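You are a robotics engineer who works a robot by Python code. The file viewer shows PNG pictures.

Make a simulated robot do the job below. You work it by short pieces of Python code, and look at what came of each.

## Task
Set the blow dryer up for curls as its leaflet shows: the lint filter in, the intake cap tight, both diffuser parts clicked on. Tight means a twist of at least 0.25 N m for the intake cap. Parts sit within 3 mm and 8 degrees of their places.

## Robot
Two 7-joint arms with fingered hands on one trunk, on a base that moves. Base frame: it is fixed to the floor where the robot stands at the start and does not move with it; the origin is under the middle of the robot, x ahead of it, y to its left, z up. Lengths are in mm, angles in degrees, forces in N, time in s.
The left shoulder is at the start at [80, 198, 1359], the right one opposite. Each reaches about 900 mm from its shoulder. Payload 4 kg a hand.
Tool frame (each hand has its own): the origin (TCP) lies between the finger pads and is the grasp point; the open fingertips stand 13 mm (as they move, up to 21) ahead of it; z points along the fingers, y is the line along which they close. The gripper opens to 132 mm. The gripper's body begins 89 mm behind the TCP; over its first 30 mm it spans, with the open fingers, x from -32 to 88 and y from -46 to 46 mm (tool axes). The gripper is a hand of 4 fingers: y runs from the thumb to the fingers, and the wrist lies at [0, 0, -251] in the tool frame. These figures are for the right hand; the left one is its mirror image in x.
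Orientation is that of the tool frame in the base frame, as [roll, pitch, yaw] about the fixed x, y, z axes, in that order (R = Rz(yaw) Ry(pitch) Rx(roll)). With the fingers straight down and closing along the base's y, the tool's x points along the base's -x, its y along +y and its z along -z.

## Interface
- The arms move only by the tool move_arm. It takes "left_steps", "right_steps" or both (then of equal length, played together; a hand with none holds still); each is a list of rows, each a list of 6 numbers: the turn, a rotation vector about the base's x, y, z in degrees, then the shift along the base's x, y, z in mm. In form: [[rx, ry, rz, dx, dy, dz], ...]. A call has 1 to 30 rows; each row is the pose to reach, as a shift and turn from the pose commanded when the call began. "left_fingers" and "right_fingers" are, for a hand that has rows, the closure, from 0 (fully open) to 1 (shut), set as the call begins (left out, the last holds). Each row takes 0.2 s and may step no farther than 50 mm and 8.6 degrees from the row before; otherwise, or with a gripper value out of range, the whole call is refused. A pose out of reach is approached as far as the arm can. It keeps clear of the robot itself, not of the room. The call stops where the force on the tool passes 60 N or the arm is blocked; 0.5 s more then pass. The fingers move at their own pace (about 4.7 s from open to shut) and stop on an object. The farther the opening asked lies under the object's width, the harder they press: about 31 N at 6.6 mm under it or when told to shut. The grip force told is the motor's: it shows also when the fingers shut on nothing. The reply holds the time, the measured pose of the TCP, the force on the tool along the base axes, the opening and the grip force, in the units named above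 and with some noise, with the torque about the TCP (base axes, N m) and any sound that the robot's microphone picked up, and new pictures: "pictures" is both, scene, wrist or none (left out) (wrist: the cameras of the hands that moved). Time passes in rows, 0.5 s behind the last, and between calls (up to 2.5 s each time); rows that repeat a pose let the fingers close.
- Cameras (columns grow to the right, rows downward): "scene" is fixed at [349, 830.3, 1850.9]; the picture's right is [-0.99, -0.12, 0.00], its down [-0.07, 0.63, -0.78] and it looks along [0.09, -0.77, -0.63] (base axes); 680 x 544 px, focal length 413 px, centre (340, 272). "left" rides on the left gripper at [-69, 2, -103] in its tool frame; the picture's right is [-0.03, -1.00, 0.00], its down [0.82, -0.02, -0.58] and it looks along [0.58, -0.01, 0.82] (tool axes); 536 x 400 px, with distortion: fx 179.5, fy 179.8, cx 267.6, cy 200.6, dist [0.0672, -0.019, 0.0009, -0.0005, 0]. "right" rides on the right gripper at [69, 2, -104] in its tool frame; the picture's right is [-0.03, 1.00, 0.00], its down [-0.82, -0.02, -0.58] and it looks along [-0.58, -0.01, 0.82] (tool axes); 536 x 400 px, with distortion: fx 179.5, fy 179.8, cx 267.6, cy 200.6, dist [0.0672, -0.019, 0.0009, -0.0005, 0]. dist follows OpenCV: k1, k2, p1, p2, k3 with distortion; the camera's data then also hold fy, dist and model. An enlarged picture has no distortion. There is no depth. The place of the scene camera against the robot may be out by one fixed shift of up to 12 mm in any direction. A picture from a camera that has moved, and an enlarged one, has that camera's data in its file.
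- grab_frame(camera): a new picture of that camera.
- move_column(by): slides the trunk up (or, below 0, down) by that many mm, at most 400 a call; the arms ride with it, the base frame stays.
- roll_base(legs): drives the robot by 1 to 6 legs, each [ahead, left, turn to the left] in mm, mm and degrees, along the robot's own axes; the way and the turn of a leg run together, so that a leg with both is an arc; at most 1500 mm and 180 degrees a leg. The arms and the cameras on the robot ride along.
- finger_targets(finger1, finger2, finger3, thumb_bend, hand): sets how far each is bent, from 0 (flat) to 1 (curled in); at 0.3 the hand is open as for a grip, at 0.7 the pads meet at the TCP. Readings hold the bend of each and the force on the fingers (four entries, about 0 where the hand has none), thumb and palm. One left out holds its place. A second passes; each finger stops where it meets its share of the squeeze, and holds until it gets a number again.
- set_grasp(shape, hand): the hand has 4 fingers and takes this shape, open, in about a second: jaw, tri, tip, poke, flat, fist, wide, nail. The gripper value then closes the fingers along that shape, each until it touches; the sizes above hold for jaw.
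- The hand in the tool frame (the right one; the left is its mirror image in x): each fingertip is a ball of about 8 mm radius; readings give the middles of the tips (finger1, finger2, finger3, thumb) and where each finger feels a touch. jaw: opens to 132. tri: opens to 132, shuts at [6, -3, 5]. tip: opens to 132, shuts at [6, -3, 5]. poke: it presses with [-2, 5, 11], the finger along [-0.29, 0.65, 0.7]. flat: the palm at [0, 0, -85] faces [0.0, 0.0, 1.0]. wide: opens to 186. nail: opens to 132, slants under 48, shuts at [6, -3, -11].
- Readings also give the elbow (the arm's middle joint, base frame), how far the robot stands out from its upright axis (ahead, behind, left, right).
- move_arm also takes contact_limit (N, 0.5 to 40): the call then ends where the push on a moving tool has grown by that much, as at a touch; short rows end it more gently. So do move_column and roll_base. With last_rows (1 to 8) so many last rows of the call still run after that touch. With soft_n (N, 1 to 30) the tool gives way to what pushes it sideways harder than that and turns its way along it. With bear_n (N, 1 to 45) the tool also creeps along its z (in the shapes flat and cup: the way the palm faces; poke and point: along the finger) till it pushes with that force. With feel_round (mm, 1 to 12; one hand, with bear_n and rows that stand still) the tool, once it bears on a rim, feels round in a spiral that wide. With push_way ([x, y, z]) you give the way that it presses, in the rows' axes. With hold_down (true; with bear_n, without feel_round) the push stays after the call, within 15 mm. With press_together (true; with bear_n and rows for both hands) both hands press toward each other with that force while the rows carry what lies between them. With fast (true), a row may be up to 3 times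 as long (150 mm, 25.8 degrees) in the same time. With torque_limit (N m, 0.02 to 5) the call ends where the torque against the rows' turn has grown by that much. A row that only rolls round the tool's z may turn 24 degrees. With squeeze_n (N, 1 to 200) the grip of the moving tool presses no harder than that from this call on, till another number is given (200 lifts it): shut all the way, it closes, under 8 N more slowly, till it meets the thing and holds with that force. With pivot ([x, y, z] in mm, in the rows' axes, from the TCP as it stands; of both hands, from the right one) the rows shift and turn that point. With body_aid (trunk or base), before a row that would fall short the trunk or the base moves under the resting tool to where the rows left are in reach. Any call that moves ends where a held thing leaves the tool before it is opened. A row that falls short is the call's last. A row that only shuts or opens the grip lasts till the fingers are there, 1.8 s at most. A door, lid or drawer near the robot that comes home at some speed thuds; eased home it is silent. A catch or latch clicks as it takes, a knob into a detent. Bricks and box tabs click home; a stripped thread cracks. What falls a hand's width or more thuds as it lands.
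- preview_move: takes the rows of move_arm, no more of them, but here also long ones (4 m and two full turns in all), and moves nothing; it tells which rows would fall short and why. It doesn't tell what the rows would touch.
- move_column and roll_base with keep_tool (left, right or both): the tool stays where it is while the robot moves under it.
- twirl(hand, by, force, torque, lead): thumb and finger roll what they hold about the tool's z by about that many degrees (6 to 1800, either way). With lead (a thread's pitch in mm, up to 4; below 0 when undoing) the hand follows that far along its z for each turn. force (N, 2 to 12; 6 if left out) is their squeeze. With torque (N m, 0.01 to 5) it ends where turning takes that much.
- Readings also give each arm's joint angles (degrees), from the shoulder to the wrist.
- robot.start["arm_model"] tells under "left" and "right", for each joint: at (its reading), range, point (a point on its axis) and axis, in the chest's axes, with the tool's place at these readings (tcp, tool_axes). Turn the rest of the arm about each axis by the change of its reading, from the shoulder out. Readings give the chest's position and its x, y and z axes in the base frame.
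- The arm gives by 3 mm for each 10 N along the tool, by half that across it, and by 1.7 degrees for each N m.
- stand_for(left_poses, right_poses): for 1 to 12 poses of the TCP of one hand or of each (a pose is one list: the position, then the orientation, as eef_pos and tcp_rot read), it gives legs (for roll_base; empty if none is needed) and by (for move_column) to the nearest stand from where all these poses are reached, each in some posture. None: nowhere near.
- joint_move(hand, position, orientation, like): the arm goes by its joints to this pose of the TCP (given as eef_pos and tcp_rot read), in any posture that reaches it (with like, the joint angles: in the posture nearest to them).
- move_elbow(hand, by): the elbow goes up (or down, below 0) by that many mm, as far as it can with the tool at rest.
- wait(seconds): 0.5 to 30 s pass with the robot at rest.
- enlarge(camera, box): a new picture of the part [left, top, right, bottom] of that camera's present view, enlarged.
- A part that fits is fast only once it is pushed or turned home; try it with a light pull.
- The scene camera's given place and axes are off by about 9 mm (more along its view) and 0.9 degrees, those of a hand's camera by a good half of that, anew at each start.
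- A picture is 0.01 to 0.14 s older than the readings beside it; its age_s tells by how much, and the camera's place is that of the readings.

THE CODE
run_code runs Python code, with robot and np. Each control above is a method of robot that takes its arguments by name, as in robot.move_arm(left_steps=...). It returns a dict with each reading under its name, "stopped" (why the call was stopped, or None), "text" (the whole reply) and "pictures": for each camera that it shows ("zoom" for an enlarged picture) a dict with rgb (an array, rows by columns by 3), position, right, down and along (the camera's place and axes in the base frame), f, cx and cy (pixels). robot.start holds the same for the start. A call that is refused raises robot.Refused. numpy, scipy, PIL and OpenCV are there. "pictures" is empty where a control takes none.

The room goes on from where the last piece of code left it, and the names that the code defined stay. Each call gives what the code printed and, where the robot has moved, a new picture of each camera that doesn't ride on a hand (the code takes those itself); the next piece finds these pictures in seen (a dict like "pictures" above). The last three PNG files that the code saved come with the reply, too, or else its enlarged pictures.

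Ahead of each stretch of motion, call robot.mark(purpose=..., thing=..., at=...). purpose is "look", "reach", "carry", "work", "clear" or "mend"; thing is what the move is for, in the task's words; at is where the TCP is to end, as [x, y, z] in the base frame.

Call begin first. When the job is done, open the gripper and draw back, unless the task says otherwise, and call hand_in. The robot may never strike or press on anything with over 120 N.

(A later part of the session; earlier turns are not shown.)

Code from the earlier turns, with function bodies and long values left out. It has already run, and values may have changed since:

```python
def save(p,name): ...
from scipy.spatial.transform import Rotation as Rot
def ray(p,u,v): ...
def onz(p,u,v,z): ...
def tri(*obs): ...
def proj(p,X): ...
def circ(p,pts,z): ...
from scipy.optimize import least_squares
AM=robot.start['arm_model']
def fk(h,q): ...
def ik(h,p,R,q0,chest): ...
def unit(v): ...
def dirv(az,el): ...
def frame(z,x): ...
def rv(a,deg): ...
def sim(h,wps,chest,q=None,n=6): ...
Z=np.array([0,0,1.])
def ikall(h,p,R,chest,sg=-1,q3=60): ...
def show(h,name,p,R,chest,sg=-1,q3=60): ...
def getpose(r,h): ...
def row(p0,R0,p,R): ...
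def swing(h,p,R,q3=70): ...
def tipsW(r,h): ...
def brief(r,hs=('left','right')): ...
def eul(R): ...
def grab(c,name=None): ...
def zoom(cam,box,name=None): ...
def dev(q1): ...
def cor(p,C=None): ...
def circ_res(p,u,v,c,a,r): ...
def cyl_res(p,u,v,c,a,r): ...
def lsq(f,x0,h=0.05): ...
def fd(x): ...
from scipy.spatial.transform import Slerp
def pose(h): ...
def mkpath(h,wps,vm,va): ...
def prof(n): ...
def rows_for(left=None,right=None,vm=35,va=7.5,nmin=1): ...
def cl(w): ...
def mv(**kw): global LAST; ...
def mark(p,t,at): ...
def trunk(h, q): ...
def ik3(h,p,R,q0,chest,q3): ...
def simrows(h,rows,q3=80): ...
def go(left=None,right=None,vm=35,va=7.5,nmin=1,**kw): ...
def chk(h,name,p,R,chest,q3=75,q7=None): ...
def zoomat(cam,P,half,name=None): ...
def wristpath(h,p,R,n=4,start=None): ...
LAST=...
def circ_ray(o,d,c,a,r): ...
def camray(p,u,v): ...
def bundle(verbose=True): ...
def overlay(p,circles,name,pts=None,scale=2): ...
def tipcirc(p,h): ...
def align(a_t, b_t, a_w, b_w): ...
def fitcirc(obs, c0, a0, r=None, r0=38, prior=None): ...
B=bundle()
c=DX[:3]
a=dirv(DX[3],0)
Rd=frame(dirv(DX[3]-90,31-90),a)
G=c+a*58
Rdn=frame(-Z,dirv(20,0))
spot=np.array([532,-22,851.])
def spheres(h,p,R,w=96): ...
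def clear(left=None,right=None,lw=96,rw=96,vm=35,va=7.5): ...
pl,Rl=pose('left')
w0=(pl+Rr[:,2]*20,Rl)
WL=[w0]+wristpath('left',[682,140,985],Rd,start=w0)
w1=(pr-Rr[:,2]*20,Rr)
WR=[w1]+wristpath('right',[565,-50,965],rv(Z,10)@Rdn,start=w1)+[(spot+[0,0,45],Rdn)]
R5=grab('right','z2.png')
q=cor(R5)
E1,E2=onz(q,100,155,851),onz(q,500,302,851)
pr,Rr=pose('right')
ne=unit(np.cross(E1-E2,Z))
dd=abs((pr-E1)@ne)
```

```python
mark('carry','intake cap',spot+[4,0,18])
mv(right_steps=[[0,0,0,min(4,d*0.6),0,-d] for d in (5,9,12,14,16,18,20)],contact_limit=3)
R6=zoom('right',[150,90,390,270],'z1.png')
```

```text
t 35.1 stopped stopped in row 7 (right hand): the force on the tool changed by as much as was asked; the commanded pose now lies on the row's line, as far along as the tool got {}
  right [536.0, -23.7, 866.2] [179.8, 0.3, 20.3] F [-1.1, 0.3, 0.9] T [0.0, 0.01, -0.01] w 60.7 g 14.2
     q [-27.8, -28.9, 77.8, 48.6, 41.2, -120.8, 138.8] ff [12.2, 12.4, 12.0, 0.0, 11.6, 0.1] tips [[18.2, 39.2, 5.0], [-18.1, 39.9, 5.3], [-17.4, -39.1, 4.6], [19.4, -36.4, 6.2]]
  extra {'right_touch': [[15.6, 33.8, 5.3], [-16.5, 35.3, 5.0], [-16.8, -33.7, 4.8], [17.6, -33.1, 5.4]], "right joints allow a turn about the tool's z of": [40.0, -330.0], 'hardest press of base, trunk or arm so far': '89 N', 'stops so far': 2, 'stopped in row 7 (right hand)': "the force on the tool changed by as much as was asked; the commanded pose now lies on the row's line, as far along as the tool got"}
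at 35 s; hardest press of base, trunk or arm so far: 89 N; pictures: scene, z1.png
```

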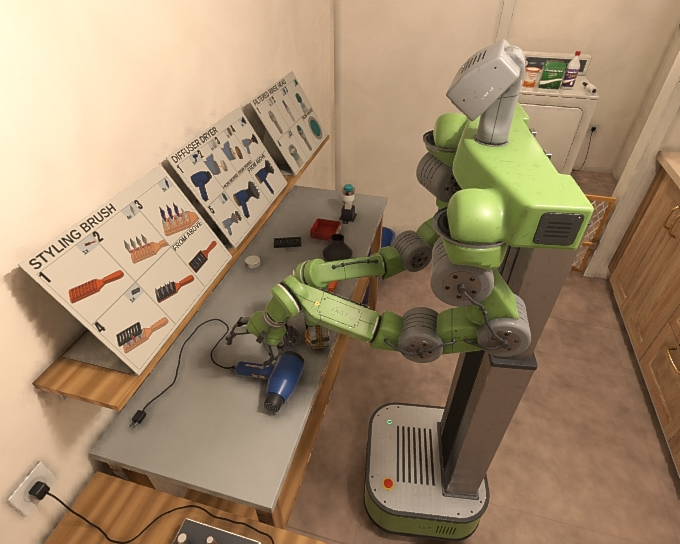

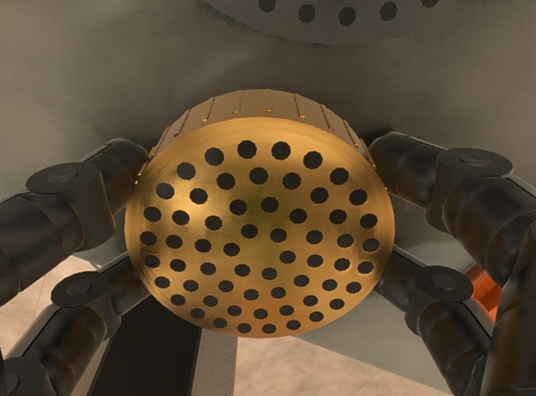

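```python
pr,Rr=pose('right');capTCP=pr.copy()
c_,a_,e=fitcirc([(R6,[(125,222),(160,152),(260,117),(355,148),(395,228),(355,305),(265,337),(165,305)],0,38)],pr+[0,0,5],-Z);print('cap top',c_,a_*100,e);capTop=c_
mark('clear','intake cap',pr)
mv(right_steps=[[0]*6]*2,right_fingers=cl(80))
pl,Rl=pose('left');pr,Rr=pose('right')
Rf=frame(dirv(-10,-40),Z);F=np.array([842,-383,863.]);Tf=F-Rf@np.array([-18,0,5])
WR=[(pr+[0,0,40],Rr),([590,-130,960],Slerp([0,1],Rot.from_matrix([Rr,Rf]))(0.3).as_matrix()),(Tf-Rf[:,2]*60+[0,0,10],Rf)]
WL=[(pl+[-5,0,0],Rd),(G-Rd[:,2]*55+[8,0,0],Rd)]
clear(WL,WR,rw=80);clear(None,WR+[(Tf,Rf)],rw=80)
```

```text
cap top [533.6 -25.4 872. ] [   0.5    1.3 -100. ] [-0.   0.1 -0.1  0.1 -0.  -0.   0.  -0. ]
t 36.5 stopped None {}
  right [535.1, -24.1, 865.8] [179.9, 0.2, 20.3] F [0.2, 0.1, 0.6] T [-0.04, 0.01, -0.03] w 77.8 g 0.1
     q [-27.7, -29.0, 77.8, 48.7, 41.2, -120.6, 138.6] ff [0.1, 0.0, 0.0, 0.0, 0.1, 0.1] tips [[18.0, 47.8, 5.0], [-17.1, 47.6, 5.4], [-18.0, -48.0, 5.7], [18.8, -47.5, 4.4]]
  extra {'left_mean force': [0.13, -0.06, 0.02], 'right_mean force': [0.07, -0.3, 0.41], "right joints allow a turn about the tool's z of": [40.0, -330.0], 'hardest press of base, trunk or arm so far': '89 N', 'stops so far': 2}
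hands [ 49.  54.  60.  84. 114. 142. 170. 198. 228. 250. 271. 293. 315. 337. 353. 361.]
shelf [ 94.  99. 106. 114. 122. 112.  97.  81.  65.  48.  33.  22.  21.  28.  33.  38.]
table [14. 38. 58. 75. 86. 88. 85. 82. 78. 73. 68. 62. 55. 48. 43. 41.]
left_steps (25.8, array([ -6., -66.,  86.,  80.,  25., -82.,  21.]), np.float64(0.0))
right_steps (4.0, array([ 19., -10.,  87.,   2.,  23., -36.,  81.]), np.float64(0.0))
hands [ 51.  57.  62.  86. 122. 145. 170. 201. 234. 263. 285. 304. 319. 330. 334. 339. 343. 345.]
shelf [92. 92. 92. 92. 92. 92. 92. 79. 61. 43. 28. 20. 24. 28. 37. 32. 29. 30.]
table [14. 37. 58. 75. 86. 88. 86. 84. 81. 78. 74. 70. 64. 59. 52. 34. 13.  3.]
right_steps (9.4, array([ 19.,  10.,  62.,   2.,  23., -29.,  78.]), np.float64(0.1))
at 37 s; hardest press of base, trunk or arm so far: 89 N; pictures: scene
```

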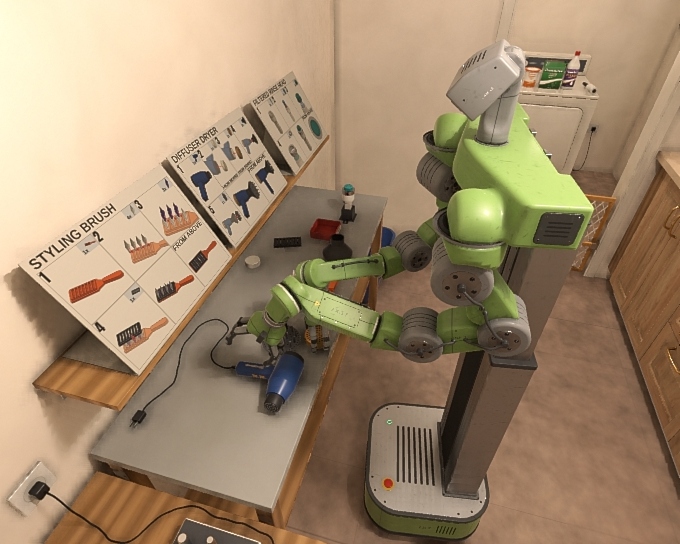

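```python
w1=(pr+[0,0,40],Rr)
WR=[w1]+wristpath('right',Tf+[-75,25,50],Rf,start=w1)+[(Tf+[-35,6,24],Rf)]
o=clear(WL,WR,rw=80);print([w[0].round(0) for w in WR])
```

```text
hands [ 50.  53.  65.  84. 107. 130. 155. 180. 207. 234. 262. 294. 322. 343. 357. 363.]
shelf [ 94.  99. 106. 114. 122. 115. 101.  88.  76.  65.  56.  46.  39.  42.  52.  45.]
table [17. 40. 36. 29. 24. 23. 22. 22. 24. 29. 34. 43. 51. 48. 36. 27.]
left_steps (25.8, array([ -6., -66.,  86.,  80.,  25., -82.,  21.]), np.float64(0.0))
right_steps (14.9, array([ 19.,  -4.,  79.,   2.,  23., -33.,  79.]), np.float64(0.1))
[array([535., -24., 906.]), array([602., -98., 895.]), array([ 667., -179.,  897.]), array([ 725., -266.,  909.]), array([ 775., -359.,  930.]), array([ 815., -378.,  904.])]
at 37 s; hardest press of base, trunk or arm so far: 89 N; pictures: none, as the robot has not moved
```

```python
P=[[538,-24,912],[625,-90,945],[690,-175,948],[738,-266,945],[778,-359,928]]
WR=[(np.array(p,float),w[1]) for p,w in zip(P,WR)]+[(Tf+[-35,6,24],Rf)]
o=clear(WL,WR,rw=80);assert o[:,1].min()>22
mark('reach','lint filter',Tf)
go(left=WL,right=WR,rw=80)
L11=grab('left','z1.png');R7=grab('right','z2.png')
```

```text
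hands [ 49.  54.  55.  63.  82. 108. 138. 170. 194. 219. 244. 269. 298. 323. 342. 356. 363.]
shelf [ 94.  98. 105. 112. 104.  81.  64.  48.  36.  27.  22.  21.  26.  34.  45.  52.  45.]
table [15. 39. 56. 67. 73. 74. 74. 74. 73. 71. 69. 66. 61. 54. 46. 34. 27.]
left_steps (25.0, array([ -6., -66.,  86.,  80.,  25., -82.,  21.]), np.float64(0.0))
right_steps (23.6, array([ 19.,  -4.,  79.,   2.,  23., -33.,  79.]), np.float64(0.1))
Traceback (most recent call last):
  File "code55", line 4, in <module>
    o=clear(WL,WR,rw=80);assert o[:,1].min()>22
                                ^^^^^^^^^^^^^^^
AssertionError
at 37 s; hardest press of base, trunk or arm so far: 89 N; pictures: none, as the robot has not moved
```

```python
P=[[538,-24,912],[625,-90,942],[688,-175,940],[728,-266,936],[768,-359,922]]
WR=[(np.array(p,float),w[1]) for p,w in zip(P,WR)]+[(Tf+[-35,6,24],Rf)]
o=clear(WL,WR,rw=80);assert o[:,1].min()>27
mark('reach','lint filter',Tf)
go(left=WL,right=WR,rw=80)
L11=grab('left','z1.png');R7=grab('right','z2.png')
```

```text
hands [ 49.  54.  55.  63.  83. 109. 140. 168. 192. 218. 244. 270. 299. 324. 343. 356. 363.]
shelf [ 94.  98. 105. 112. 104.  83.  66.  53.  43.  37.  34.  33.  36.  43.  52.  54.  45.]
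table [15. 39. 56. 66. 71. 70. 68. 66. 64. 62. 60. 58. 53. 48. 40. 32. 27.]
left_steps (25.0, array([ -6., -66.,  86.,  80.,  25., -82.,  21.]), np.float64(0.0))
right_steps (21.6, array([ 19.,  -4.,  79.,   2.,  23., -33.,  79.]), np.float64(0.1))
left_steps trunk 25.0 [ -6. -66.  86.  80.  25. -82.  21.] 0.0
right_steps trunk 21.6 [ 19.  -4.  79.   2.  23. -33.  79.] 0.1
rows 17
t 41.0 stopped None {}
  left [574.1, 148.0, 933.4] [149.3, 0.0, 81.3] F [0.1, 0.1, 0.8] T [0.02, -0.05, 0.0] w 96.0 g 0.1
     q [-6.7, -63.4, 82.9, 82.8, 25.5, -84.8, 22.5] ff [0.0, 0.1, 0.1, 0.0, 0.1, 0.1] tips [[-17.5, 54.9, 5.5], [18.0, 56.1, 5.8], [18.1, -56.4, 5.3], [-19.4, -54.9, 4.9]]
  right [815.1, -377.7, 903.4] [-179.4, -50.2, -10.6] F [0.4, 1.0, 0.4] T [0.03, 0.04, 0.0] w 77.8 g 0.0
     q [19.0, -1.9, 47.8, 47.6, 23.7, -51.2, 90.5] ff [0.1, 0.0, 0.1, 0.0, 0.0, 0.1] tips [[18.0, 47.8, 5.0], [-17.1, 47.6, 5.4], [-18.0, -48.0, 5.7], [18.8, -47.5, 4.4]]
  extra {"left joints allow a turn about the tool's z of": [200.0, -150.0], "right joints allow a turn about the tool's z of": [80.0, -260.0], 'hardest press of base, trunk or arm so far': '89 N', 'stops so far': 2}
at 41 s; hardest press of base, trunk or arm so far: 89 N; pictures: scene, z1.png, z2.png
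```

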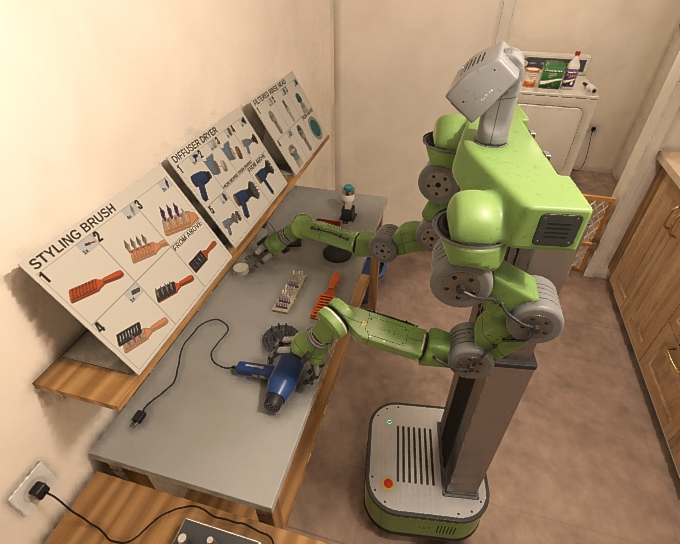

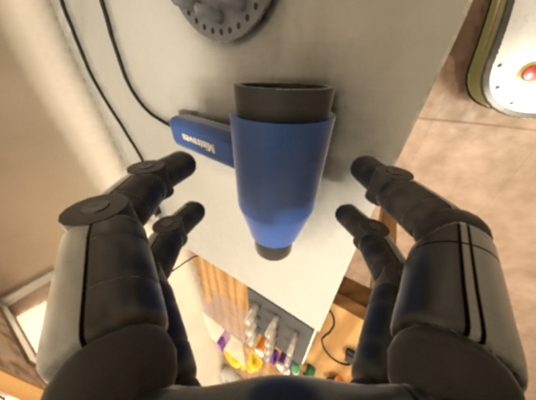

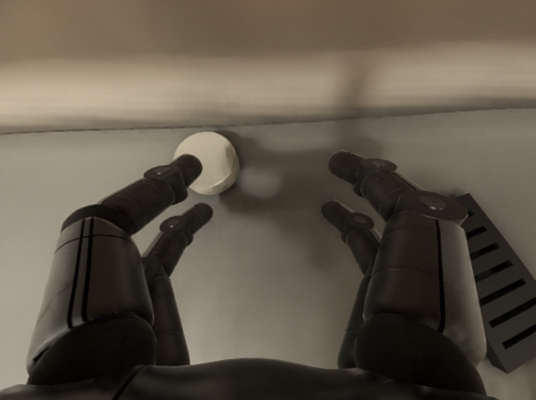

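```python
print(LAST['text'][-600:])
sb=zoom('scene',[225,235,345,331],'z1.png')
R8=zoom('right',[150,110,290,215],'z2.png')
L12=zoom('left',[160,70,400,270],'z3.png')
```

```text
7.1, 47.6, 5.4], [-18.0, -48.0, 5.7], [18.8, -47.5, 4.4]]
right_joint angles: [19.0, -1.9, 47.8, 47.6, 23.7, -51.2, 90.5]
right_elbow: [334.2, -244.7, 1083.4]
left joints allow a turn about the tool's z of: [200.0, -150.0]
right joints allow a turn about the tool's z of: [80.0, -260.0]
trunk travel left (down, up): [-754.0, 86.0]
robot x, y, heading: [118.8, 1.3, -0.1]
stands out: [731.0, 275.0, 275.0, 445.0]
chest position: [123.4, -0.8, 1341.8]
chest axes: [[1.0, -0.0014, -0.0015], [0.0014, 1.0, 0.0004], [0.0015, -0.0004, 1.0]]
hardest press of base, trunk or arm so far: 89 N
stops so far: 2
at 41 s; hardest press of base, trunk or arm so far: 89 N; pictures: z1.png, z2.png, z3.png
```

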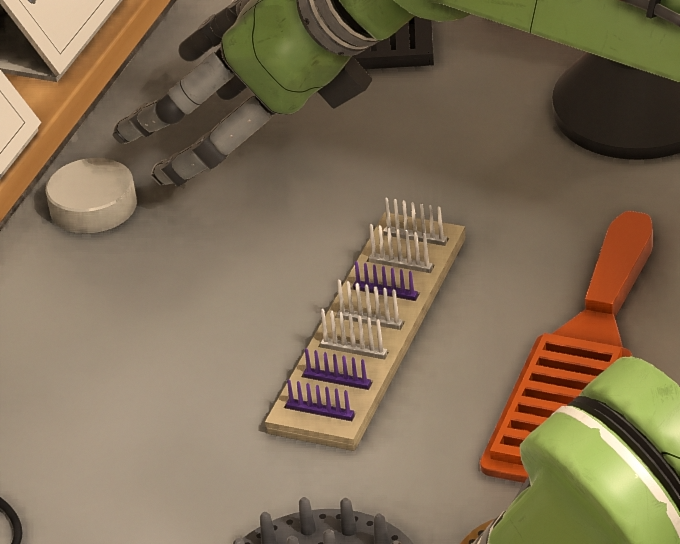

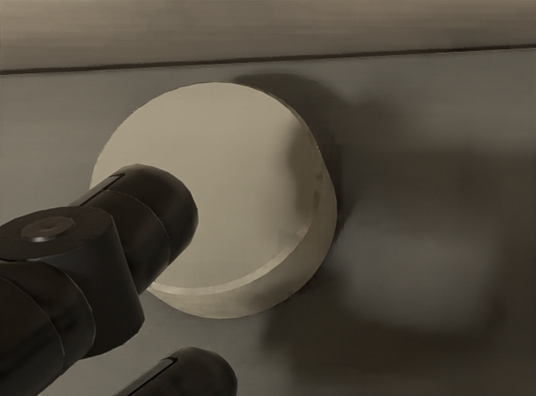

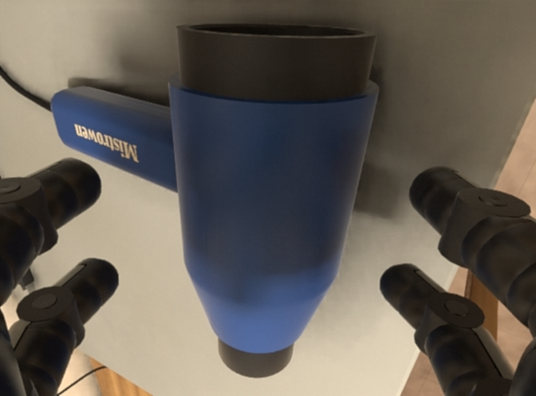

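```python
print('rack now',onz(cor(sb),357,440,857),'was',B['rack1'])
for z in (865,867,869):
    print(z,circ(cor(R8),[(91,180),(125,118),(215,82),(290,105),(323,170),(300,247),(240,288),(190,296)],z),circ(cor(sb),[(46,188),(90,158),(134,181),(90,212)],z)[:2])
print(circ(cor(R8),[(336,210),(315,273),(270,307),(220,319),(175,310)],849))
Ln=[(177,28),(200,33),(270,38),(340,38),(376,35),(340,28),(270,24),(205,24)]
Lb=[(169,84),(200,95),(270,103),(340,100),(378,90)]
Lz=[(220,358),(235,373),(257,378),(280,372),(292,358)]
Lt=[(222,342),(257,353),(292,345)]
def fitdryer(c0,a0,circs,cyls):
    rays=[(ray(cor(p),u,v),off,rr) for p,l,off,rr in circs for u,v in l];cy=[(ray(cor(p),u,v),rr) for p,l,rr in cyls for u,v in l]
    a0=unit(a0);e1=unit(np.cross(a0,[.3,.5,.81]));e2=np.cross(a0,e1)
    def f(x):
        a=unit(a0+x[3]*e1+x[4]*e2);return np.array([circ_ray(o,d,x[:3]+a*off,a,rr) for (o,d),off,rr in rays]+[abs((x[:3]-o)@unit(np.cross(d,a)))-rr for (o,d),rr in cy])
    s=least_squares(f,np.r_[c0,0,0],x_scale=[1,1,1,.02,.02],loss='soft_l1');return s.x[:3],unit(a0+s.x[3]*e1+s.x[4]*e2),s.fun
c2,a2,e=fitdryer(c,a,[(L12,Ln,0,34),(L12,Lb,15,38),(L12,Lz,163,22),(L12,Lt,136,27)],[(L12,[(171,120),(183,250),(372,130),(343,255)],38)])
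print(c,a*100,c2,a2*100,e)
```

```text
rack now [ 648.8 -125.2  857. ] was [ 649.8 -124.5  857. ]
865 (array([ 871.8, -331.2]), np.float64(58.7), array([-0.1,  0.3, -0.2,  0.1, -0.2,  0.4, -0.1, -0.2])) (array([ 873.1, -333.4]), np.float64(58.1))
867 (array([ 870.6, -331.8]), np.float64(57.9), array([-0.1,  0.3, -0.2,  0.1, -0.2,  0.4, -0.1, -0.2])) (array([ 872., -331.]), np.float64(57.9))
869 (array([ 869.4, -332.4]), np.float64(57.1), array([-0.1,  0.3, -0.2,  0.1, -0.2,  0.4, -0.1, -0.2])) (array([ 871. , -328.6]), np.float64(57.8))
(array([ 870.6, -331.5]), np.float64(57.8), array([-0.1,  0.2, -0.2, -0. ,  0.1]))
[584.9  89.3 886.9] [15.4 98.8  0. ] [584.3  90.1 889.7] [15.6 98.8 -0.7] [-0.2 -0.4 -0.3 -0.5 -0.5  0.1  0.2  0.2  0.3  0.2  0.2 -0.2 -0.1  0.5  0.  -0.4 -0.1  0.5  0.3 -0.4  0.1 -0.  -0.1  0.5  0.1]
at 41 s; hardest press of base, trunk or arm so far: 89 N; pictures: none, as the robot has not moved
```

```python
c=np.array([584.5,90,888.]);a=dirv(81.1,0);G=c+a*58
Rd=frame(dirv(81.1-90,31-90),a);Tl=G-Rd[:,2]*5
Rf=frame(dirv(-8,-35),Z);F=np.array([870.8,-331.7,862.5]);Tf=F-Rf@np.array([-18,0,5])
pl,Rl=pose('left');pr,Rr=pose('right')
WR=[(Tf+[-55,3,22],Rf),(Tf+[-22,3,10],Rf),(Tf,Rf)]
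WL=[(Tl-Rd[:,2]*30,Rd),(Tl,Rd)]
o=clear(WL,WR,rw=80,lw=88,vm=14,va=3);assert o[:,1].min()>22
mark('reach','lint filter',Tf)
go(left=WL,right=WR,lw=88,vm=14,va=3)
L13=zoom('left',[130,70,410,290],'z1.png');R9=zoom('right',[150,110,390,290],'z2.png');zoomat('scene',G,50,'z3.png');print(tipsW(LAST,'right'),tipsW(LAST,'left'))
```

```text
hands [353. 341. 327. 318. 318. 320. 324. 326. 329. 330.]
shelf [48. 53. 59. 64. 64. 56. 48. 43. 40. 40.]
table [26. 26. 25. 25. 20. 15. 10.  6.  3.  1.]
left_steps (25.6, array([ -6., -66.,  93.,  63.,  21., -70.,  16.]), np.float64(0.0))
right_steps (94.3, array([ 13.,  11.,  58.,   2.,  18., -20.,  80.]), np.float64(0.2))
left_steps trunk 25.6 [ -6. -66.  93.  63.  21. -70.  16.] 0.0
right_steps trunk 94.3 [ 13.  11.  58.   2.  18. -20.  80.] 0.2
rows 10
t 43.4 stopped None {}
  left [589.8, 149.9, 892.5] [148.7, -0.1, 80.9] F [-0.6, -0.5, 0.3] T [0.02, 0.05, 0.03] w 86.5 g 0.1
     q [-6.0, -53.1, 71.0, 82.5, 24.9, -81.8, 20.1] ff [0.0, 0.0, 0.0, 0.0, 0.0, 0.0] tips [[-18.1, 52.7, 4.3], [17.8, 50.9, 4.4], [18.5, -52.7, 4.8], [-18.9, -51.8, 5.9]]
  right [876.6, -331.6, 882.2] [-179.9, -54.9, -8.3] F [0.6, -0.1, -0.3] T [0.0, -0.01, 0.02] w 77.8 g 0.1
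     q [12.5, 9.7, 42.1, 31.7, 16.0, -33.3, 89.5] ff [0.0, 0.0, 0.0, 0.1, 0.0, 0.0] tips [[18.0, 47.8, 5.0], [-17.1, 47.6, 5.4], [-18.0, -48.0, 5.7], [18.8, -47.5, 4.4]]
  extra {"left joints allow a turn about the tool's z of": [190.0, -150.0], "right joints allow a turn about the tool's z of": [80.0, -260.0], 'hardest press of base, trunk or arm so far': '89 N', 'stops so far': 2}
[[ 884.1 -381.   894. ]
 [ 864.4 -377.9  865.1]
 [ 877.8 -283.3  864.2]
 [ 897.6 -286.7  895.1]] [[633.6 124.5 916.2]
 [637.8 160.2 915.2]
 [550.7 174.9 861.1]
 [546.1 137.8 860.5]]
at 43 s; hardest press of base, trunk or arm so far: 89 N; pictures: scene, z1.png, z2.png, z3.png
```

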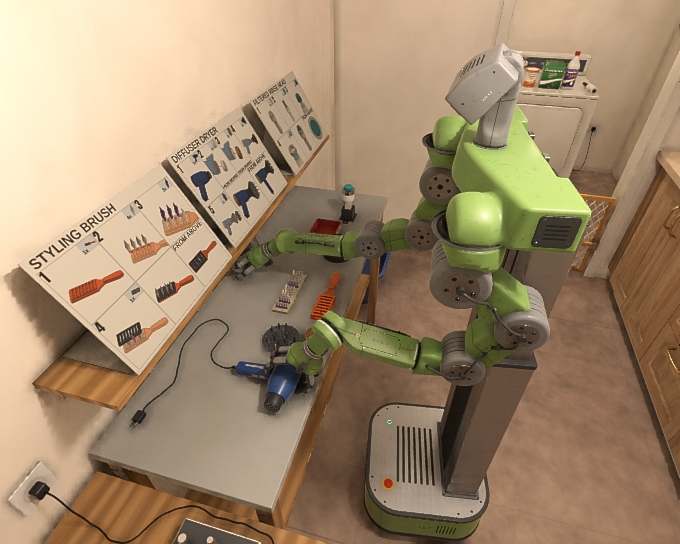

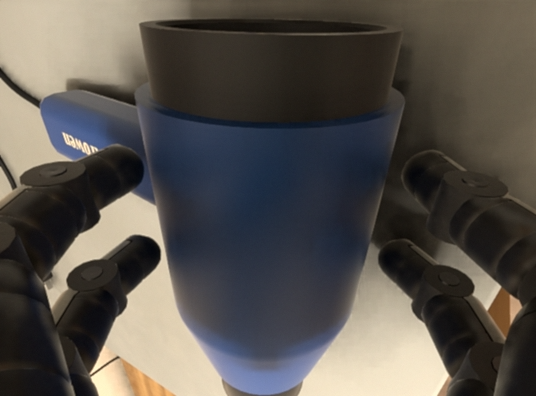

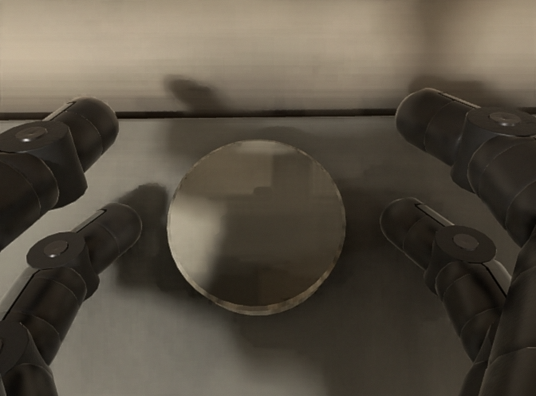

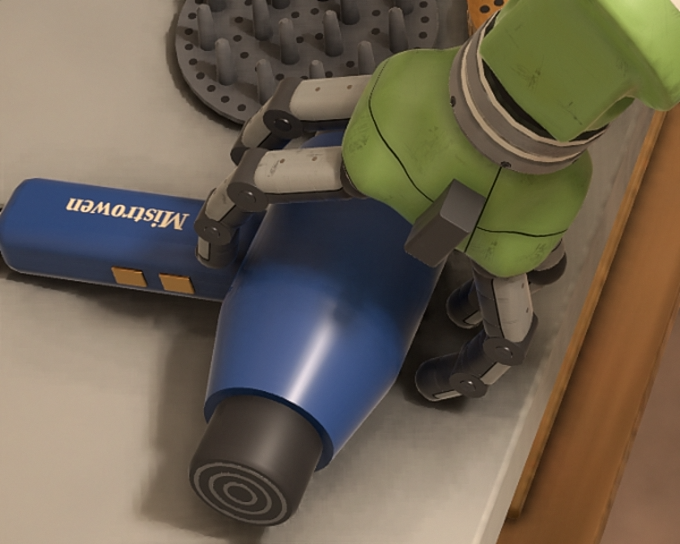

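```python
mark('reach','lint filter',pose('right')[0]+[0,0,-3])
mv(right_steps=[[0,0,0,0,0.7,-3.0]],right_fingers=cl(70),squeeze_n=8)
LAST=robot.finger_targets(finger2=0.68,finger3=0.68,hand='right');brief(LAST,['right'])
mark('reach','blow dryer',pose('left')[0])
mv(left_steps=[[0]*6]*2,left_fingers=1.0,squeeze_n=200);brief(LAST,['right'])
L14=zoom('left',[130,70,410,290],'z1.png');R10=zoom('right',[150,110,390,290],'z2.png');zoomat('scene',G,50,'z3.png');print(tipsW(LAST,'right'))
```

```text
t 44.1 stopped None {}
  right [877.5, -331.5, 876.9] [-179.9, -54.9, -8.3] F [0.1, 0.4, -0.3] T [-0.01, -0.01, -0.02] w 66.4 g 0.1
     q [12.4, 10.1, 41.4, 31.4, 15.8, -32.6, 89.3] ff [0.0, 0.0, 0.0, 0.0, 0.0, 0.0] tips [[18.3, 40.8, 5.5], [-18.1, 41.3, 5.1], [-17.5, -40.5, 5.2], [19.3, -40.6, 5.2]]
  extra {"right joints allow a turn about the tool's z of": [90.0, -260.0], 'hardest press of base, trunk or arm so far': '89 N', 'stops so far': 2}
t 45.4 stopped None {}
  right [877.7, -330.9, 880.1] [-179.8, -55.0, -8.2] F [0.0, 0.8, 2.5] T [0.09, -0.01, -0.01] w 69.7 g 1.6
     q [12.4, 10.1, 41.5, 31.4, 15.9, -32.7, 89.3] ff [0.0, 0.4, 2.4, 0.2, 0.0, 0.0] tips [[17.5, 42.5, 5.3], [-18.2, 34.5, 6.8], [-18.1, -36.0, 8.3], [18.6, -41.9, 4.6]]
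  extra {'left_mean force': [0.14, -0.06, 0.15], 'right_mean force': [-0.05, -0.05, 0.72], 'right_touch': [None, [-19.7, 31.4, 9.7], [-23.4, -36.6, 15.8], None], 'hardest press of base, trunk or arm so far': '89 N', 'stops so far': 2}
t 47.2 stopped None {}
  left [589.7, 150.2, 892.2] [148.5, -0.2, 80.7] F [0.6, 0.1, 0.0] T [-0.02, -0.18, 0.02] w 66.7 g 30.1
     q [-6.0, -53.1, 70.8, 82.6, 24.8, -81.3, 19.9] ff [27.5, 27.1, 27.2, 0.1, 28.3, 0.0] tips [[-18.0, 44.5, 4.8], [18.3, 44.2, 5.9], [18.5, -41.4, 5.1], [-19.4, -40.7, 4.8]]
  extra {'left_mean force': [0.19, -0.01, 0.04], 'left_touch': [[-18.7, 38.7, 4.7], [18.1, 39.2, 6.0], [18.3, -36.3, 3.7], [-17.3, -36.1, 3.9]], 'right_mean force': [0.11, 0.25, 2.54], 'right_touch': [None, [-21.3, 31.9, 13.0], [-21.6, -36.7, 14.7], None], "left joints allow a turn about the tool's z of": [190.0, -150.0], 'hardest press of base, trunk or arm so far': '89 N', 'stops so far': 2}
t 47.2 stopped None {}
  right [877.6, -331.0, 880.1] [-179.8, -55.0, -8.3] F [0.1, 0.1, 2.2] T [0.05, -0.01, 0.0] w 69.7 g 1.7
     q [12.4, 10.1, 41.5, 31.4, 16.0, -32.7, 89.3] ff [0.0, 1.1, 2.3, 0.0, 0.0, 0.1] tips [[17.5, 42.5, 5.3], [-18.1, 34.0, 6.8], [-18.1, -36.0, 8.3], [18.6, -41.9, 4.6]]
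  extra {'left_mean force': [0.19, -0.01, 0.04], 'left_touch': [[-18.7, 38.7, 4.7], [18.1, 39.2, 6.0], [18.3, -36.3, 3.7], [-17.3, -36.1, 3.9]], 'right_mean force': [0.11, 0.25, 2.54], 'right_touch': [None, [-21.3, 31.9, 13.0], [-21.6, -36.7, 14.7], None], "left joints allow a turn about the tool's z of": [190.0, -150.0], 'hardest press of base, trunk or arm so far': '89 N', 'stops so far': 2}
[[ 885.8 -375.1  891.3]
 [ 868.  -363.9  861.3]
 [ 879.2 -294.8  860.6]
 [ 897.8 -291.6  892.8]]
at 47 s; hardest press of base, trunk or arm so far: 89 N; pictures: scene, z1.png, z2.png, z3.png
```

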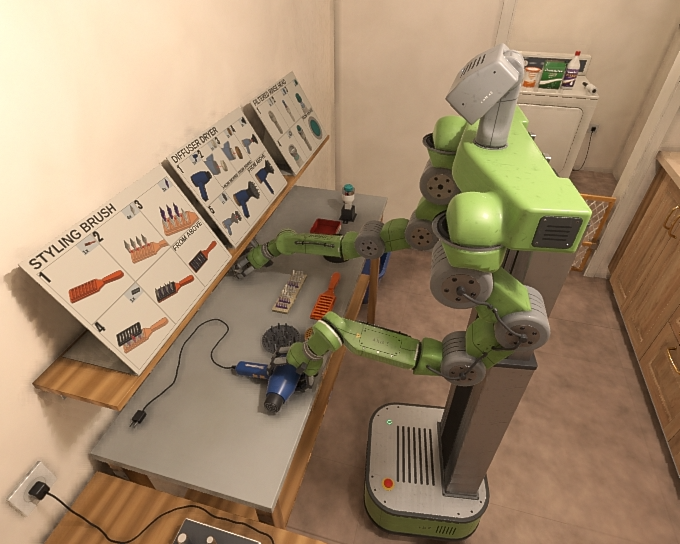

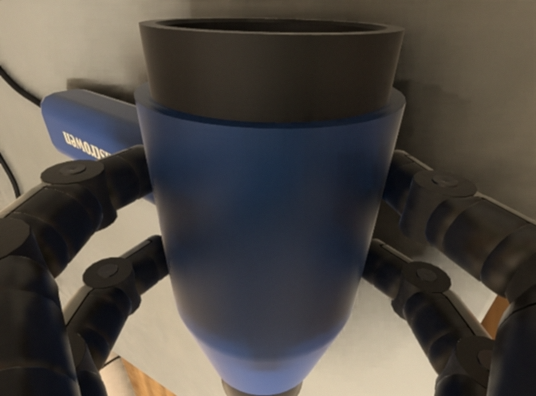

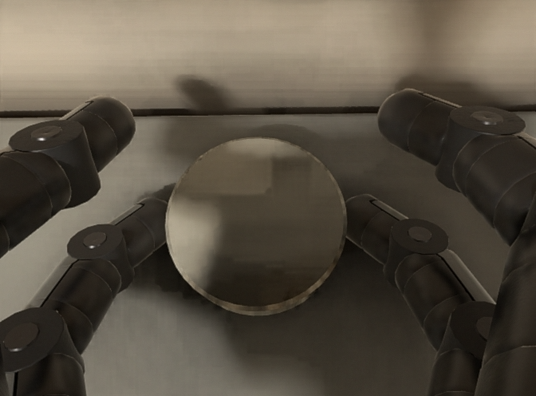

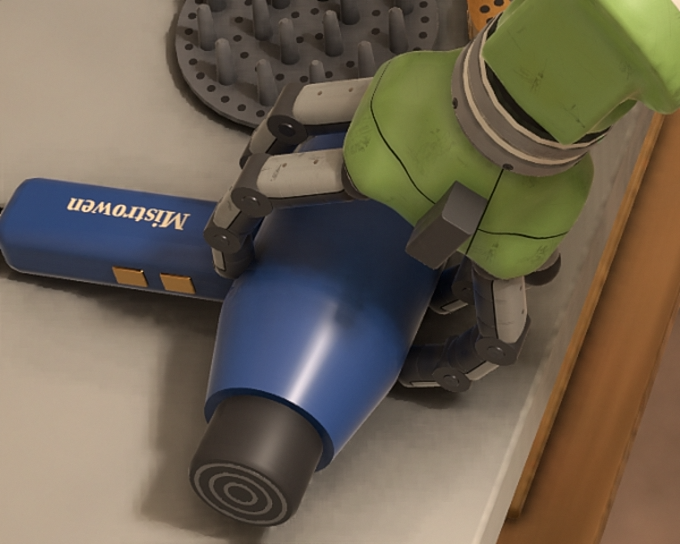

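```python
print(LAST['right_bend'])
pr,Rr=pose('right')
c_,a_,e=fitcirc([(R10,[(165,222),(190,163),(256,137),(322,163),(347,222),(322,288),(257,315),(190,287)],0,28.9)],[871,-331,867],-Z,prior=0.3);print(c_,e)
mark('mend','lint filter',pr+[0,0,5])
mv(right_steps=[[0,0,0,0,0,0.5],[0,0,0,-1,0,4]],right_fingers=cl(68),squeeze_n=8)
print(tipsW(LAST,'right'));R11=zoom('right',[150,110,390,290],'z2.png')
```

```text
[0.49, 0.54, 0.52, 0.49]
[ 869.1 -330.5  868.9] [-0.3  0.4  0.  -0.1 -0.4  0.3  0.2 -0.3  0.  -0.1]
t 48.7 stopped None {}
  right [876.5, -332.7, 881.4] [-179.9, -54.9, -8.4] F [-0.4, -0.5, 0.6] T [0.01, 0.0, -0.01] w 68.7 g 0.1
     q [12.5, 9.2, 42.5, 32.0, 16.1, -33.6, 89.5] ff [0.0, 0.1, 0.0, 0.0, 0.0, 0.0] tips [[17.5, 42.5, 5.3], [-18.2, 40.5, 6.3], [-17.5, -42.4, 6.7], [18.6, -41.9, 4.6]]
  extra {'left_touch': [[-18.1, 38.7, 4.7], [18.3, 39.1, 5.9], [17.3, -35.7, 4.2], [-18.5, -36.6, 4.4]], "right joints allow a turn about the tool's z of": [80.0, -260.0], 'hardest press of base, trunk or arm so far': '89 N', 'stops so far': 2}
[[ 884.6 -376.8  892.6]
 [ 865.4 -372.   862.8]
 [ 878.1 -290.1  863.3]
 [ 896.9 -293.3  894. ]]
at 49 s; hardest press of base, trunk or arm so far: 89 N; pictures: scene, z2.png
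```

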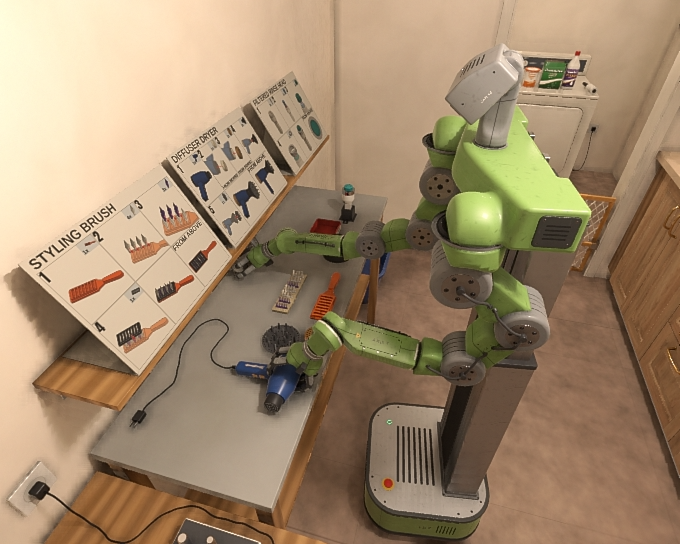

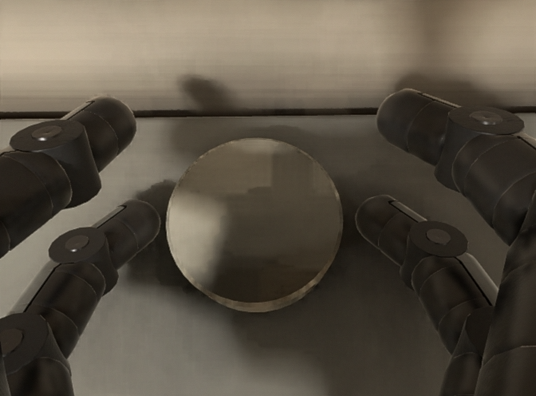

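```python
r=robot.grab_frame(camera='right');print(r.keys(),r['pictures']['right']['position'],R11['position'],R10['position'])
R12=zoom('right',[150,110,390,290],'z2.png')
c_,a_,e=fitcirc([(R11,[(167,222),(192,162),(255,137),(319,162),(343,222),(319,285),(256,312),(191,285)],0,28.9)],[871,-331,867],-Z,prior=0.3);print(c_,e)
p=zoomat('scene',F,25);overlay(p,tipcirc(p,'right'),'z3.png',scale=1)
```

```text
dict_keys(['stopped', 'text', 'taken', 'pictures']) [ 830.2 -328.5  998.9] [ 830.2 -328.5  998.9] [ 830.3 -327.7  995.1]
[ 870.  -331.4  869.9] [-0.6  0.3  0.2  0.1 -0.6  0.2  0.4 -0.1  0.1 -0.1]
at 49 s; hardest press of base, trunk or arm so far: 89 N; pictures: z2.png, z3.png
```

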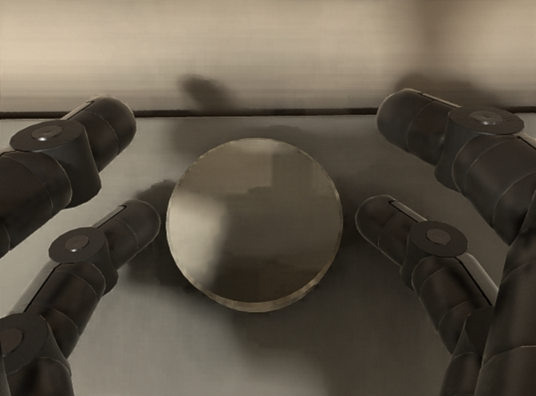

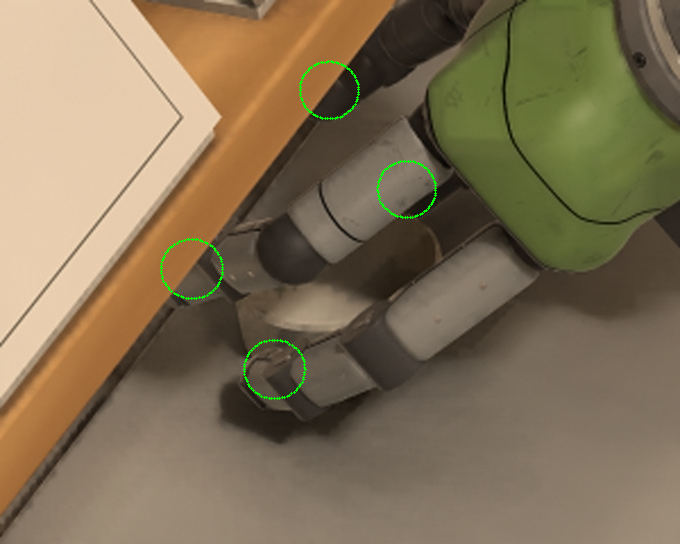

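```python
mark('reach','lint filter',pose('right')[0]+[0,0,3])
mv(right_steps=[[0,0,0,-1,0,1.3]],squeeze_n=16)
LAST=robot.finger_targets(finger2=0.68,finger3=0.68,hand='right');brief(LAST,['right']);print(tipsW(LAST,'right'))
R13=zoom('right',[150,110,390,290],'z2.png')
```

```text
t 49.4 stopped None {}
  right [875.4, -332.0, 882.3] [180.0, -54.9, -8.2] F [-0.4, -0.1, 0.2] T [-0.04, 0.0, 0.01] w 68.2 g 0.1
     q [12.5, 8.7, 42.9, 32.3, 16.1, -33.9, 89.7] ff [0.1, 0.0, 0.0, 0.0, 0.0, 0.0] tips [[17.5, 42.5, 5.3], [-18.0, 42.5, 5.2], [-18.0, -41.9, 5.5], [18.6, -41.9, 4.6]]
  extra {'left_touch': [[-18.1, 39.9, 5.3], [17.7, 38.9, 5.6], [18.3, -36.1, 4.2], [-18.2, -35.7, 4.3]], "right joints allow a turn about the tool's z of": [80.0, -260.0], 'hardest press of base, trunk or arm so far': '89 N', 'stops so far': 2}
t 50.4 stopped None {}
  right [875.3, -332.3, 882.8] [-179.9, -54.9, -8.3] F [-0.4, -0.1, 1.2] T [0.01, -0.01, -0.01] w 69.0 g 3.3
     q [12.5, 8.7, 42.9, 32.3, 16.1, -33.9, 89.6] ff [0.0, 3.3, 3.3, 0.0, 0.0, 0.1] tips [[17.5, 42.5, 5.3], [-18.5, 34.0, 7.7], [-18.6, -33.0, 7.4], [18.6, -41.9, 4.6]]
  extra {'left_mean force': [0.09, 0.09, 0.04], 'left_touch': [[-18.2, 38.5, 4.8], [17.5, 39.3, 5.9], [17.9, -36.5, 4.1], [-17.9, -37.1, 4.1]], 'right_mean force': [-0.13, 0.19, 0.15], 'right_touch': [None, [-19.2, 28.1, 7.8], [-17.5, -27.7, 7.7], None], 'hardest press of base, trunk or arm so far': '89 N', 'stops so far': 2}
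[[ 883.5 -376.4  894. ]
 [ 866.1 -365.3  863.2]
 [ 875.4 -299.   863.4]
 [ 895.6 -292.9  895.4]]
at 50 s; hardest press of base, trunk or arm so far: 89 N; pictures: scene, z2.png
```

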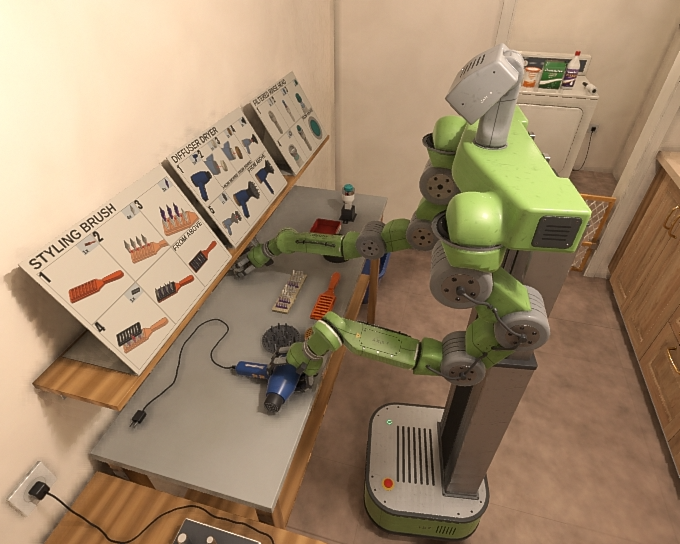

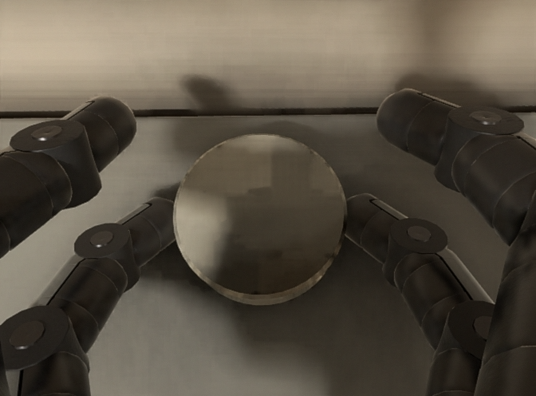

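```python
pl,Rl=pose('left');pr,Rr=pose('right');pickL=(pl.copy(),Rl.copy())
Ln=[(140,26),(170,31),(270,35),(370,33),(404,29),(370,23),(270,19),(170,21)]
Lb=[(135,95),(170,112),(270,125),(370,117),(406,100)]
c2,a2,e=fitdryer(c,a,[(L14,Ln,0,34),(L14,Lb,15,38)],[(L14,[(141,140),(175,295),(398,140),(356,300)],38)]);print(c2,a2*100,e)
dC=Rl.T@(c2-pl);dA=Rl.T@dirv(np.degrees(np.arctan2(a2[1],a2[0])),0);print(dC,dA*100)
fC=np.array([-18.5,0.5,7.5]);fN=Rr.T@(-Z)
W=np.array([628,140,1030.])
Rup=align(dA,[0,0,1],-Z,dirv(-66,0));Tup=W-Rup@dC
Rin=align(fN,[0,0,1],-Z,dirv(48,0));Tin=W+[0,0,12+28]-Rin@fC
sl=lambda A,B_,s:Slerp([0,1],Rot.from_matrix([A,B_]))(s).as_matrix()
WL=[(pl+[8,-2,25],Rl),([660,132,960],sl(Rl,Rup,0.05)),([672,110,982],sl(Rl,Rup,0.3)),([655,105,985],sl(Rl,Rup,0.6)),(Tup,Rup)]
WR=[(pr+[-12,0,20],Rr),([800,-305,930],sl(Rr,Rin,0.05)),([750,-180,945],sl(Rr,Rin,0.3)),([680,-50,1010],sl(Rr,Rin,0.7)),([625,55,1085],Rin),(Tin,Rin)]
o=clear(WL,WR,lw=76,rw=69,vm=30,va=6)
```

```text
[584.1  90.1 888.4] [14.9 98.9 -0.7] [-0.1  0.1  0.1 -0.1 -0.2 -0.1 -0.1 -0.2 -0.2 -0.2  0.2  0.2  0.   0.5 -0.2  0.4 -0.3]
[-60.1   1.1   5. ] [100.   -1.   -0.4]
hands [329. 322. 300. 278. 266. 250. 233. 215. 187. 160. 131. 105.  82.  62.  53.  57.  61.  60.  63.  56.  53.]
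shelf [ 33.  33.  51.  42.  38.  37.  40.  46.  54.  64.  76.  91.  90.  88.  92. 101. 109. 112. 116. 117. 117.]
table [14. 30. 44. 53. 57. 60. 63. 67. 74. 86. 90. 92. 93. 94. 94. 95. 94. 87. 71. 58. 50.]
left_steps (5.5, array([  29.,  -20.,   82.,    2.,  127., -116.,   12.]), np.float64(0.1))
right_steps (6.4, array([-33., -38.,  93.,  60.,  34., -72.,  95.]), np.float64(0.0))
at 50 s; hardest press of base, trunk or arm so far: 89 N; pictures: none, as the robot has not moved
```

```python
def tw(h,w,q3=93):
    c=np.array(LAST['chest position']);lo,hi=np.array(AM[h]['range']).T
    def f(x): return np.r_[fk(h,np.r_[x,0,0,0])[2][5]+c-w,0.05*(x[2]-q3)]
    s=least_squares(f,[0,-30,80,60],bounds=(lo[:4],hi[:4]));return trunk(h,np.r_[s.x,0,0,0])
for z in (1000,1100,1200):
    print(z,'y:',list(range(150,420,30)))
    for x in (500,520,540,560,580): print(' ',x,[round(tw('left',np.array([x,y,z]))) for y in range(150,420,30)])
for w in WL+WR: print((w[0]-251*w[1][:,2]).round(0),end=' ')
```

```text
1000 y: [150, 180, 210, 240, 270, 300, 330, 360, 390]
  500 [33, 17, 0, 0, 4, 11, 19, 29, 42]
  520 [32, 16, 1, 9, 16, 25, 34, 46, 57]
  540 [30, 19, 16, 24, 32, 42, 52, 62, 73]
  560 [38, 33, 35, 42, 50, 58, 68, 78, 89]
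  580 [50, 48, 52, 58, 66, 75, 84, 94, 106]
1100 y: [150, 180, 210, 240, 270, 300, 330, 360, 390]
  500 [33, 17, 0, 0, 0, 0, 2, 8, 15]
  520 [32, 16, 0, 0, 0, 5, 11, 19, 28]
  540 [30, 16, 1, 2, 9, 16, 24, 32, 42]
  560 [29, 16, 8, 14, 21, 29, 38, 47, 59]
  580 [30, 22, 22, 29, 36, 44, 54, 65, 79]
1200 y: [150, 180, 210, 240, 270, 300, 330, 360, 390]
  500 [33, 17, 0, 0, 0, 0, 5, 10, 18]
  520 [32, 16, 0, 0, 1, 8, 14, 22, 30]
  540 [30, 16, 1, 5, 12, 18, 26, 34, 42]
  560 [29, 16, 10, 17, 23, 31, 38, 47, 56]
  580 [30, 23, 23, 30, 36, 44, 52, 61, 71]
[ 469.  169. 1131.] [ 533.  169. 1173.] [ 556.  226. 1172.] [ 549.  295. 1109.] [524. 373. 969.] [ 660. -303. 1047.] [ 596. -286. 1074.] [ 547. -211. 1089.] [ 504. -156. 1154.] [ 488.  -98. 1229.] [ 493.   -9. 1234.]
at 50 s; hardest press of base, trunk or arm so far: 89 N; pictures: none, as the robot has not moved
```

```python
WL=[(pl+[10,-6,25],Rl),([690,125,950],sl(Rl,Rup,0.05)),([704,100,972],sl(Rl,Rup,0.3)),([676,108,982],sl(Rl,Rup,0.62)),(Tup,Rup)]
WR=[(pr+[-12,0,20],Rr),([805,-300,930],sl(Rr,Rin,0.05)),([782,-160,945],sl(Rr,Rin,0.25)),([705,-35,1005],sl(Rr,Rin,0.65)),([630,55,1085],Rin),(Tin,Rin)]
o=clear(WL,WR,lw=76,rw=69,vm=28,va=6);assert o[:,1].min()>25 and o[:,0].min()>30
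mark('carry','lint filter',Tin)
go(left=WL,right=WR,vm=28,va=6,hold=1)
L15=zoom('left',[130,0,410,220],'z1.png');R14=zoom('right',[150,110,390,290],'z2.png');sW=zoomat('scene',W,45,'z3.png')
```

```text
hands [328. 319. 298. 275. 258. 236. 214. 193. 178. 154. 131. 110.  88.  69.  56.  48.  53.  61.  63.  61.  64.  57.  53.]
shelf [ 33.  32.  50.  44.  39.  36.  34.  32.  31.  32.  37.  48.  64.  79.  79.  79.  87.  98. 105. 108. 112. 115. 117.]
table [13. 27. 39. 48. 54. 59. 61. 64. 68. 74. 80. 83. 86. 88. 90. 91. 92. 93. 93. 85. 70. 58. 50.]
left_steps (18.9, array([  29.,  -20.,   82.,    2.,  127., -116.,   12.]), np.float64(0.1))
right_steps (21.9, array([-33., -38.,  93.,  60.,  34., -72.,  95.]), np.float64(0.0))
left_steps trunk 18.9 [  29.  -20.   82.    2.  127. -116.   12.] 0.1
Traceback (most recent call last):
  File "code66", line 6, in <module>
    go(left=WL,right=WR,vm=28,va=6,hold=1)
    ~~^^^^^^^^^^^^^^^^^^^^^^^^^^^^^^^^^^^^
  File "code31", line 18, in go
    assert m>20,'near trunk'
           ^^^^
AssertionError: near trunk
at 50 s; hardest press of base, trunk or arm so far: 89 N; pictures: none, as the robot has not moved
```

```python
WL=[(pl+[10,-8,25],Rl),([700,117,950],sl(Rl,Rup,0.05)),([712,96,972],sl(Rl,Rup,0.3)),([680,106,982],sl(Rl,Rup,0.62)),(Tup,Rup)]
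o=clear(WL,WR,lw=76,rw=69,vm=28,va=6);assert o[:,1].min()>25 and o[:,0].min()>30
mark('carry','lint filter',Tin)
go(left=WL,right=WR,vm=28,va=6,hold=1)
L15=zoom('left',[130,0,410,220],'z1.png');R14=zoom('right',[150,110,390,290],'z2.png');sW=zoomat('scene',W,45,'z3.png')
```

```text
hands [328. 318. 295. 270. 252. 230. 208. 188. 174. 149. 126. 104.  82.  65.  52.  46.  52.  60.  63.  60.  63.  56.  53.]
shelf [ 33.  32.  50.  44.  39.  36.  34.  32.  31.  32.  37.  48.  64.  79.  79.  79.  87.  98. 105. 108. 112. 115. 117.]
table [13. 27. 39. 47. 53. 58. 61. 64. 68. 74. 80. 82. 85. 88. 90. 91. 92. 93. 93. 86. 70. 58. 50.]
left_steps (24.4, array([  29.,  -20.,   82.,    2.,  127., -116.,   12.]), np.float64(0.1))
right_steps (21.9, array([-33., -38.,  93.,  60.,  34., -72.,  95.]), np.float64(0.0))
left_steps trunk 24.4 [  29.  -20.   82.    2.  127. -116.   12.] 0.1
right_steps trunk 21.9 [-33. -38.  93.  60.  34. -72.  95.] 0.0
rows 24
t 56.3 stopped None {}
  left [626.0, 144.3, 969.4] [50.3, 89.8, -15.9] F [-0.2, 1.3, -4.2] T [0.02, 0.07, -0.01] w 66.6 g 31.1
     q [28.8, -20.8, 62.9, 33.6, 127.8, -116.4, 24.3] ff [27.7, 28.1, 27.4, 0.0, 28.4, 0.1] tips [[-18.0, 44.5, 4.8], [18.3, 44.2, 5.9], [18.5, -41.4, 5.1], [-19.0, -40.0, 5.4]]
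  right [633.5, 142.7, 1089.8] [-179.9, -55.0, 48.1] F [-0.5, 0.4, 0.0] T [-0.02, 0.02, 0.01] w 69.0 g 3.6
     q [-32.7, -35.0, 87.3, 65.1, 35.2, -75.4, 95.8] ff [0.0, 3.5, 3.6, 0.0, 0.1, 0.0] tips [[17.5, 42.5, 5.3], [-18.5, 34.0, 7.7], [-18.6, -33.0, 7.4], [18.6, -41.9, 4.6]]
  extra {'left_touch': [[-18.1, 39.0, 5.5], [18.0, 38.2, 5.5], [18.2, -35.8, 4.1], [-16.9, -36.7, 3.9]], 'right_touch': [None, [-19.3, 28.4, 8.3], [-17.7, -27.8, 8.0], None], "left joints allow a turn about the tool's z of": [200.0, -160.0], "right joints allow a turn about the tool's z of": [80.0, -280.0], 'hardest press of base, trunk or arm so far': '89 N', 'stops so far': 2}
at 56 s; hardest press of base, trunk or arm so far: 89 N; pictures: scene, z1.png, z2.png, z3.png
```

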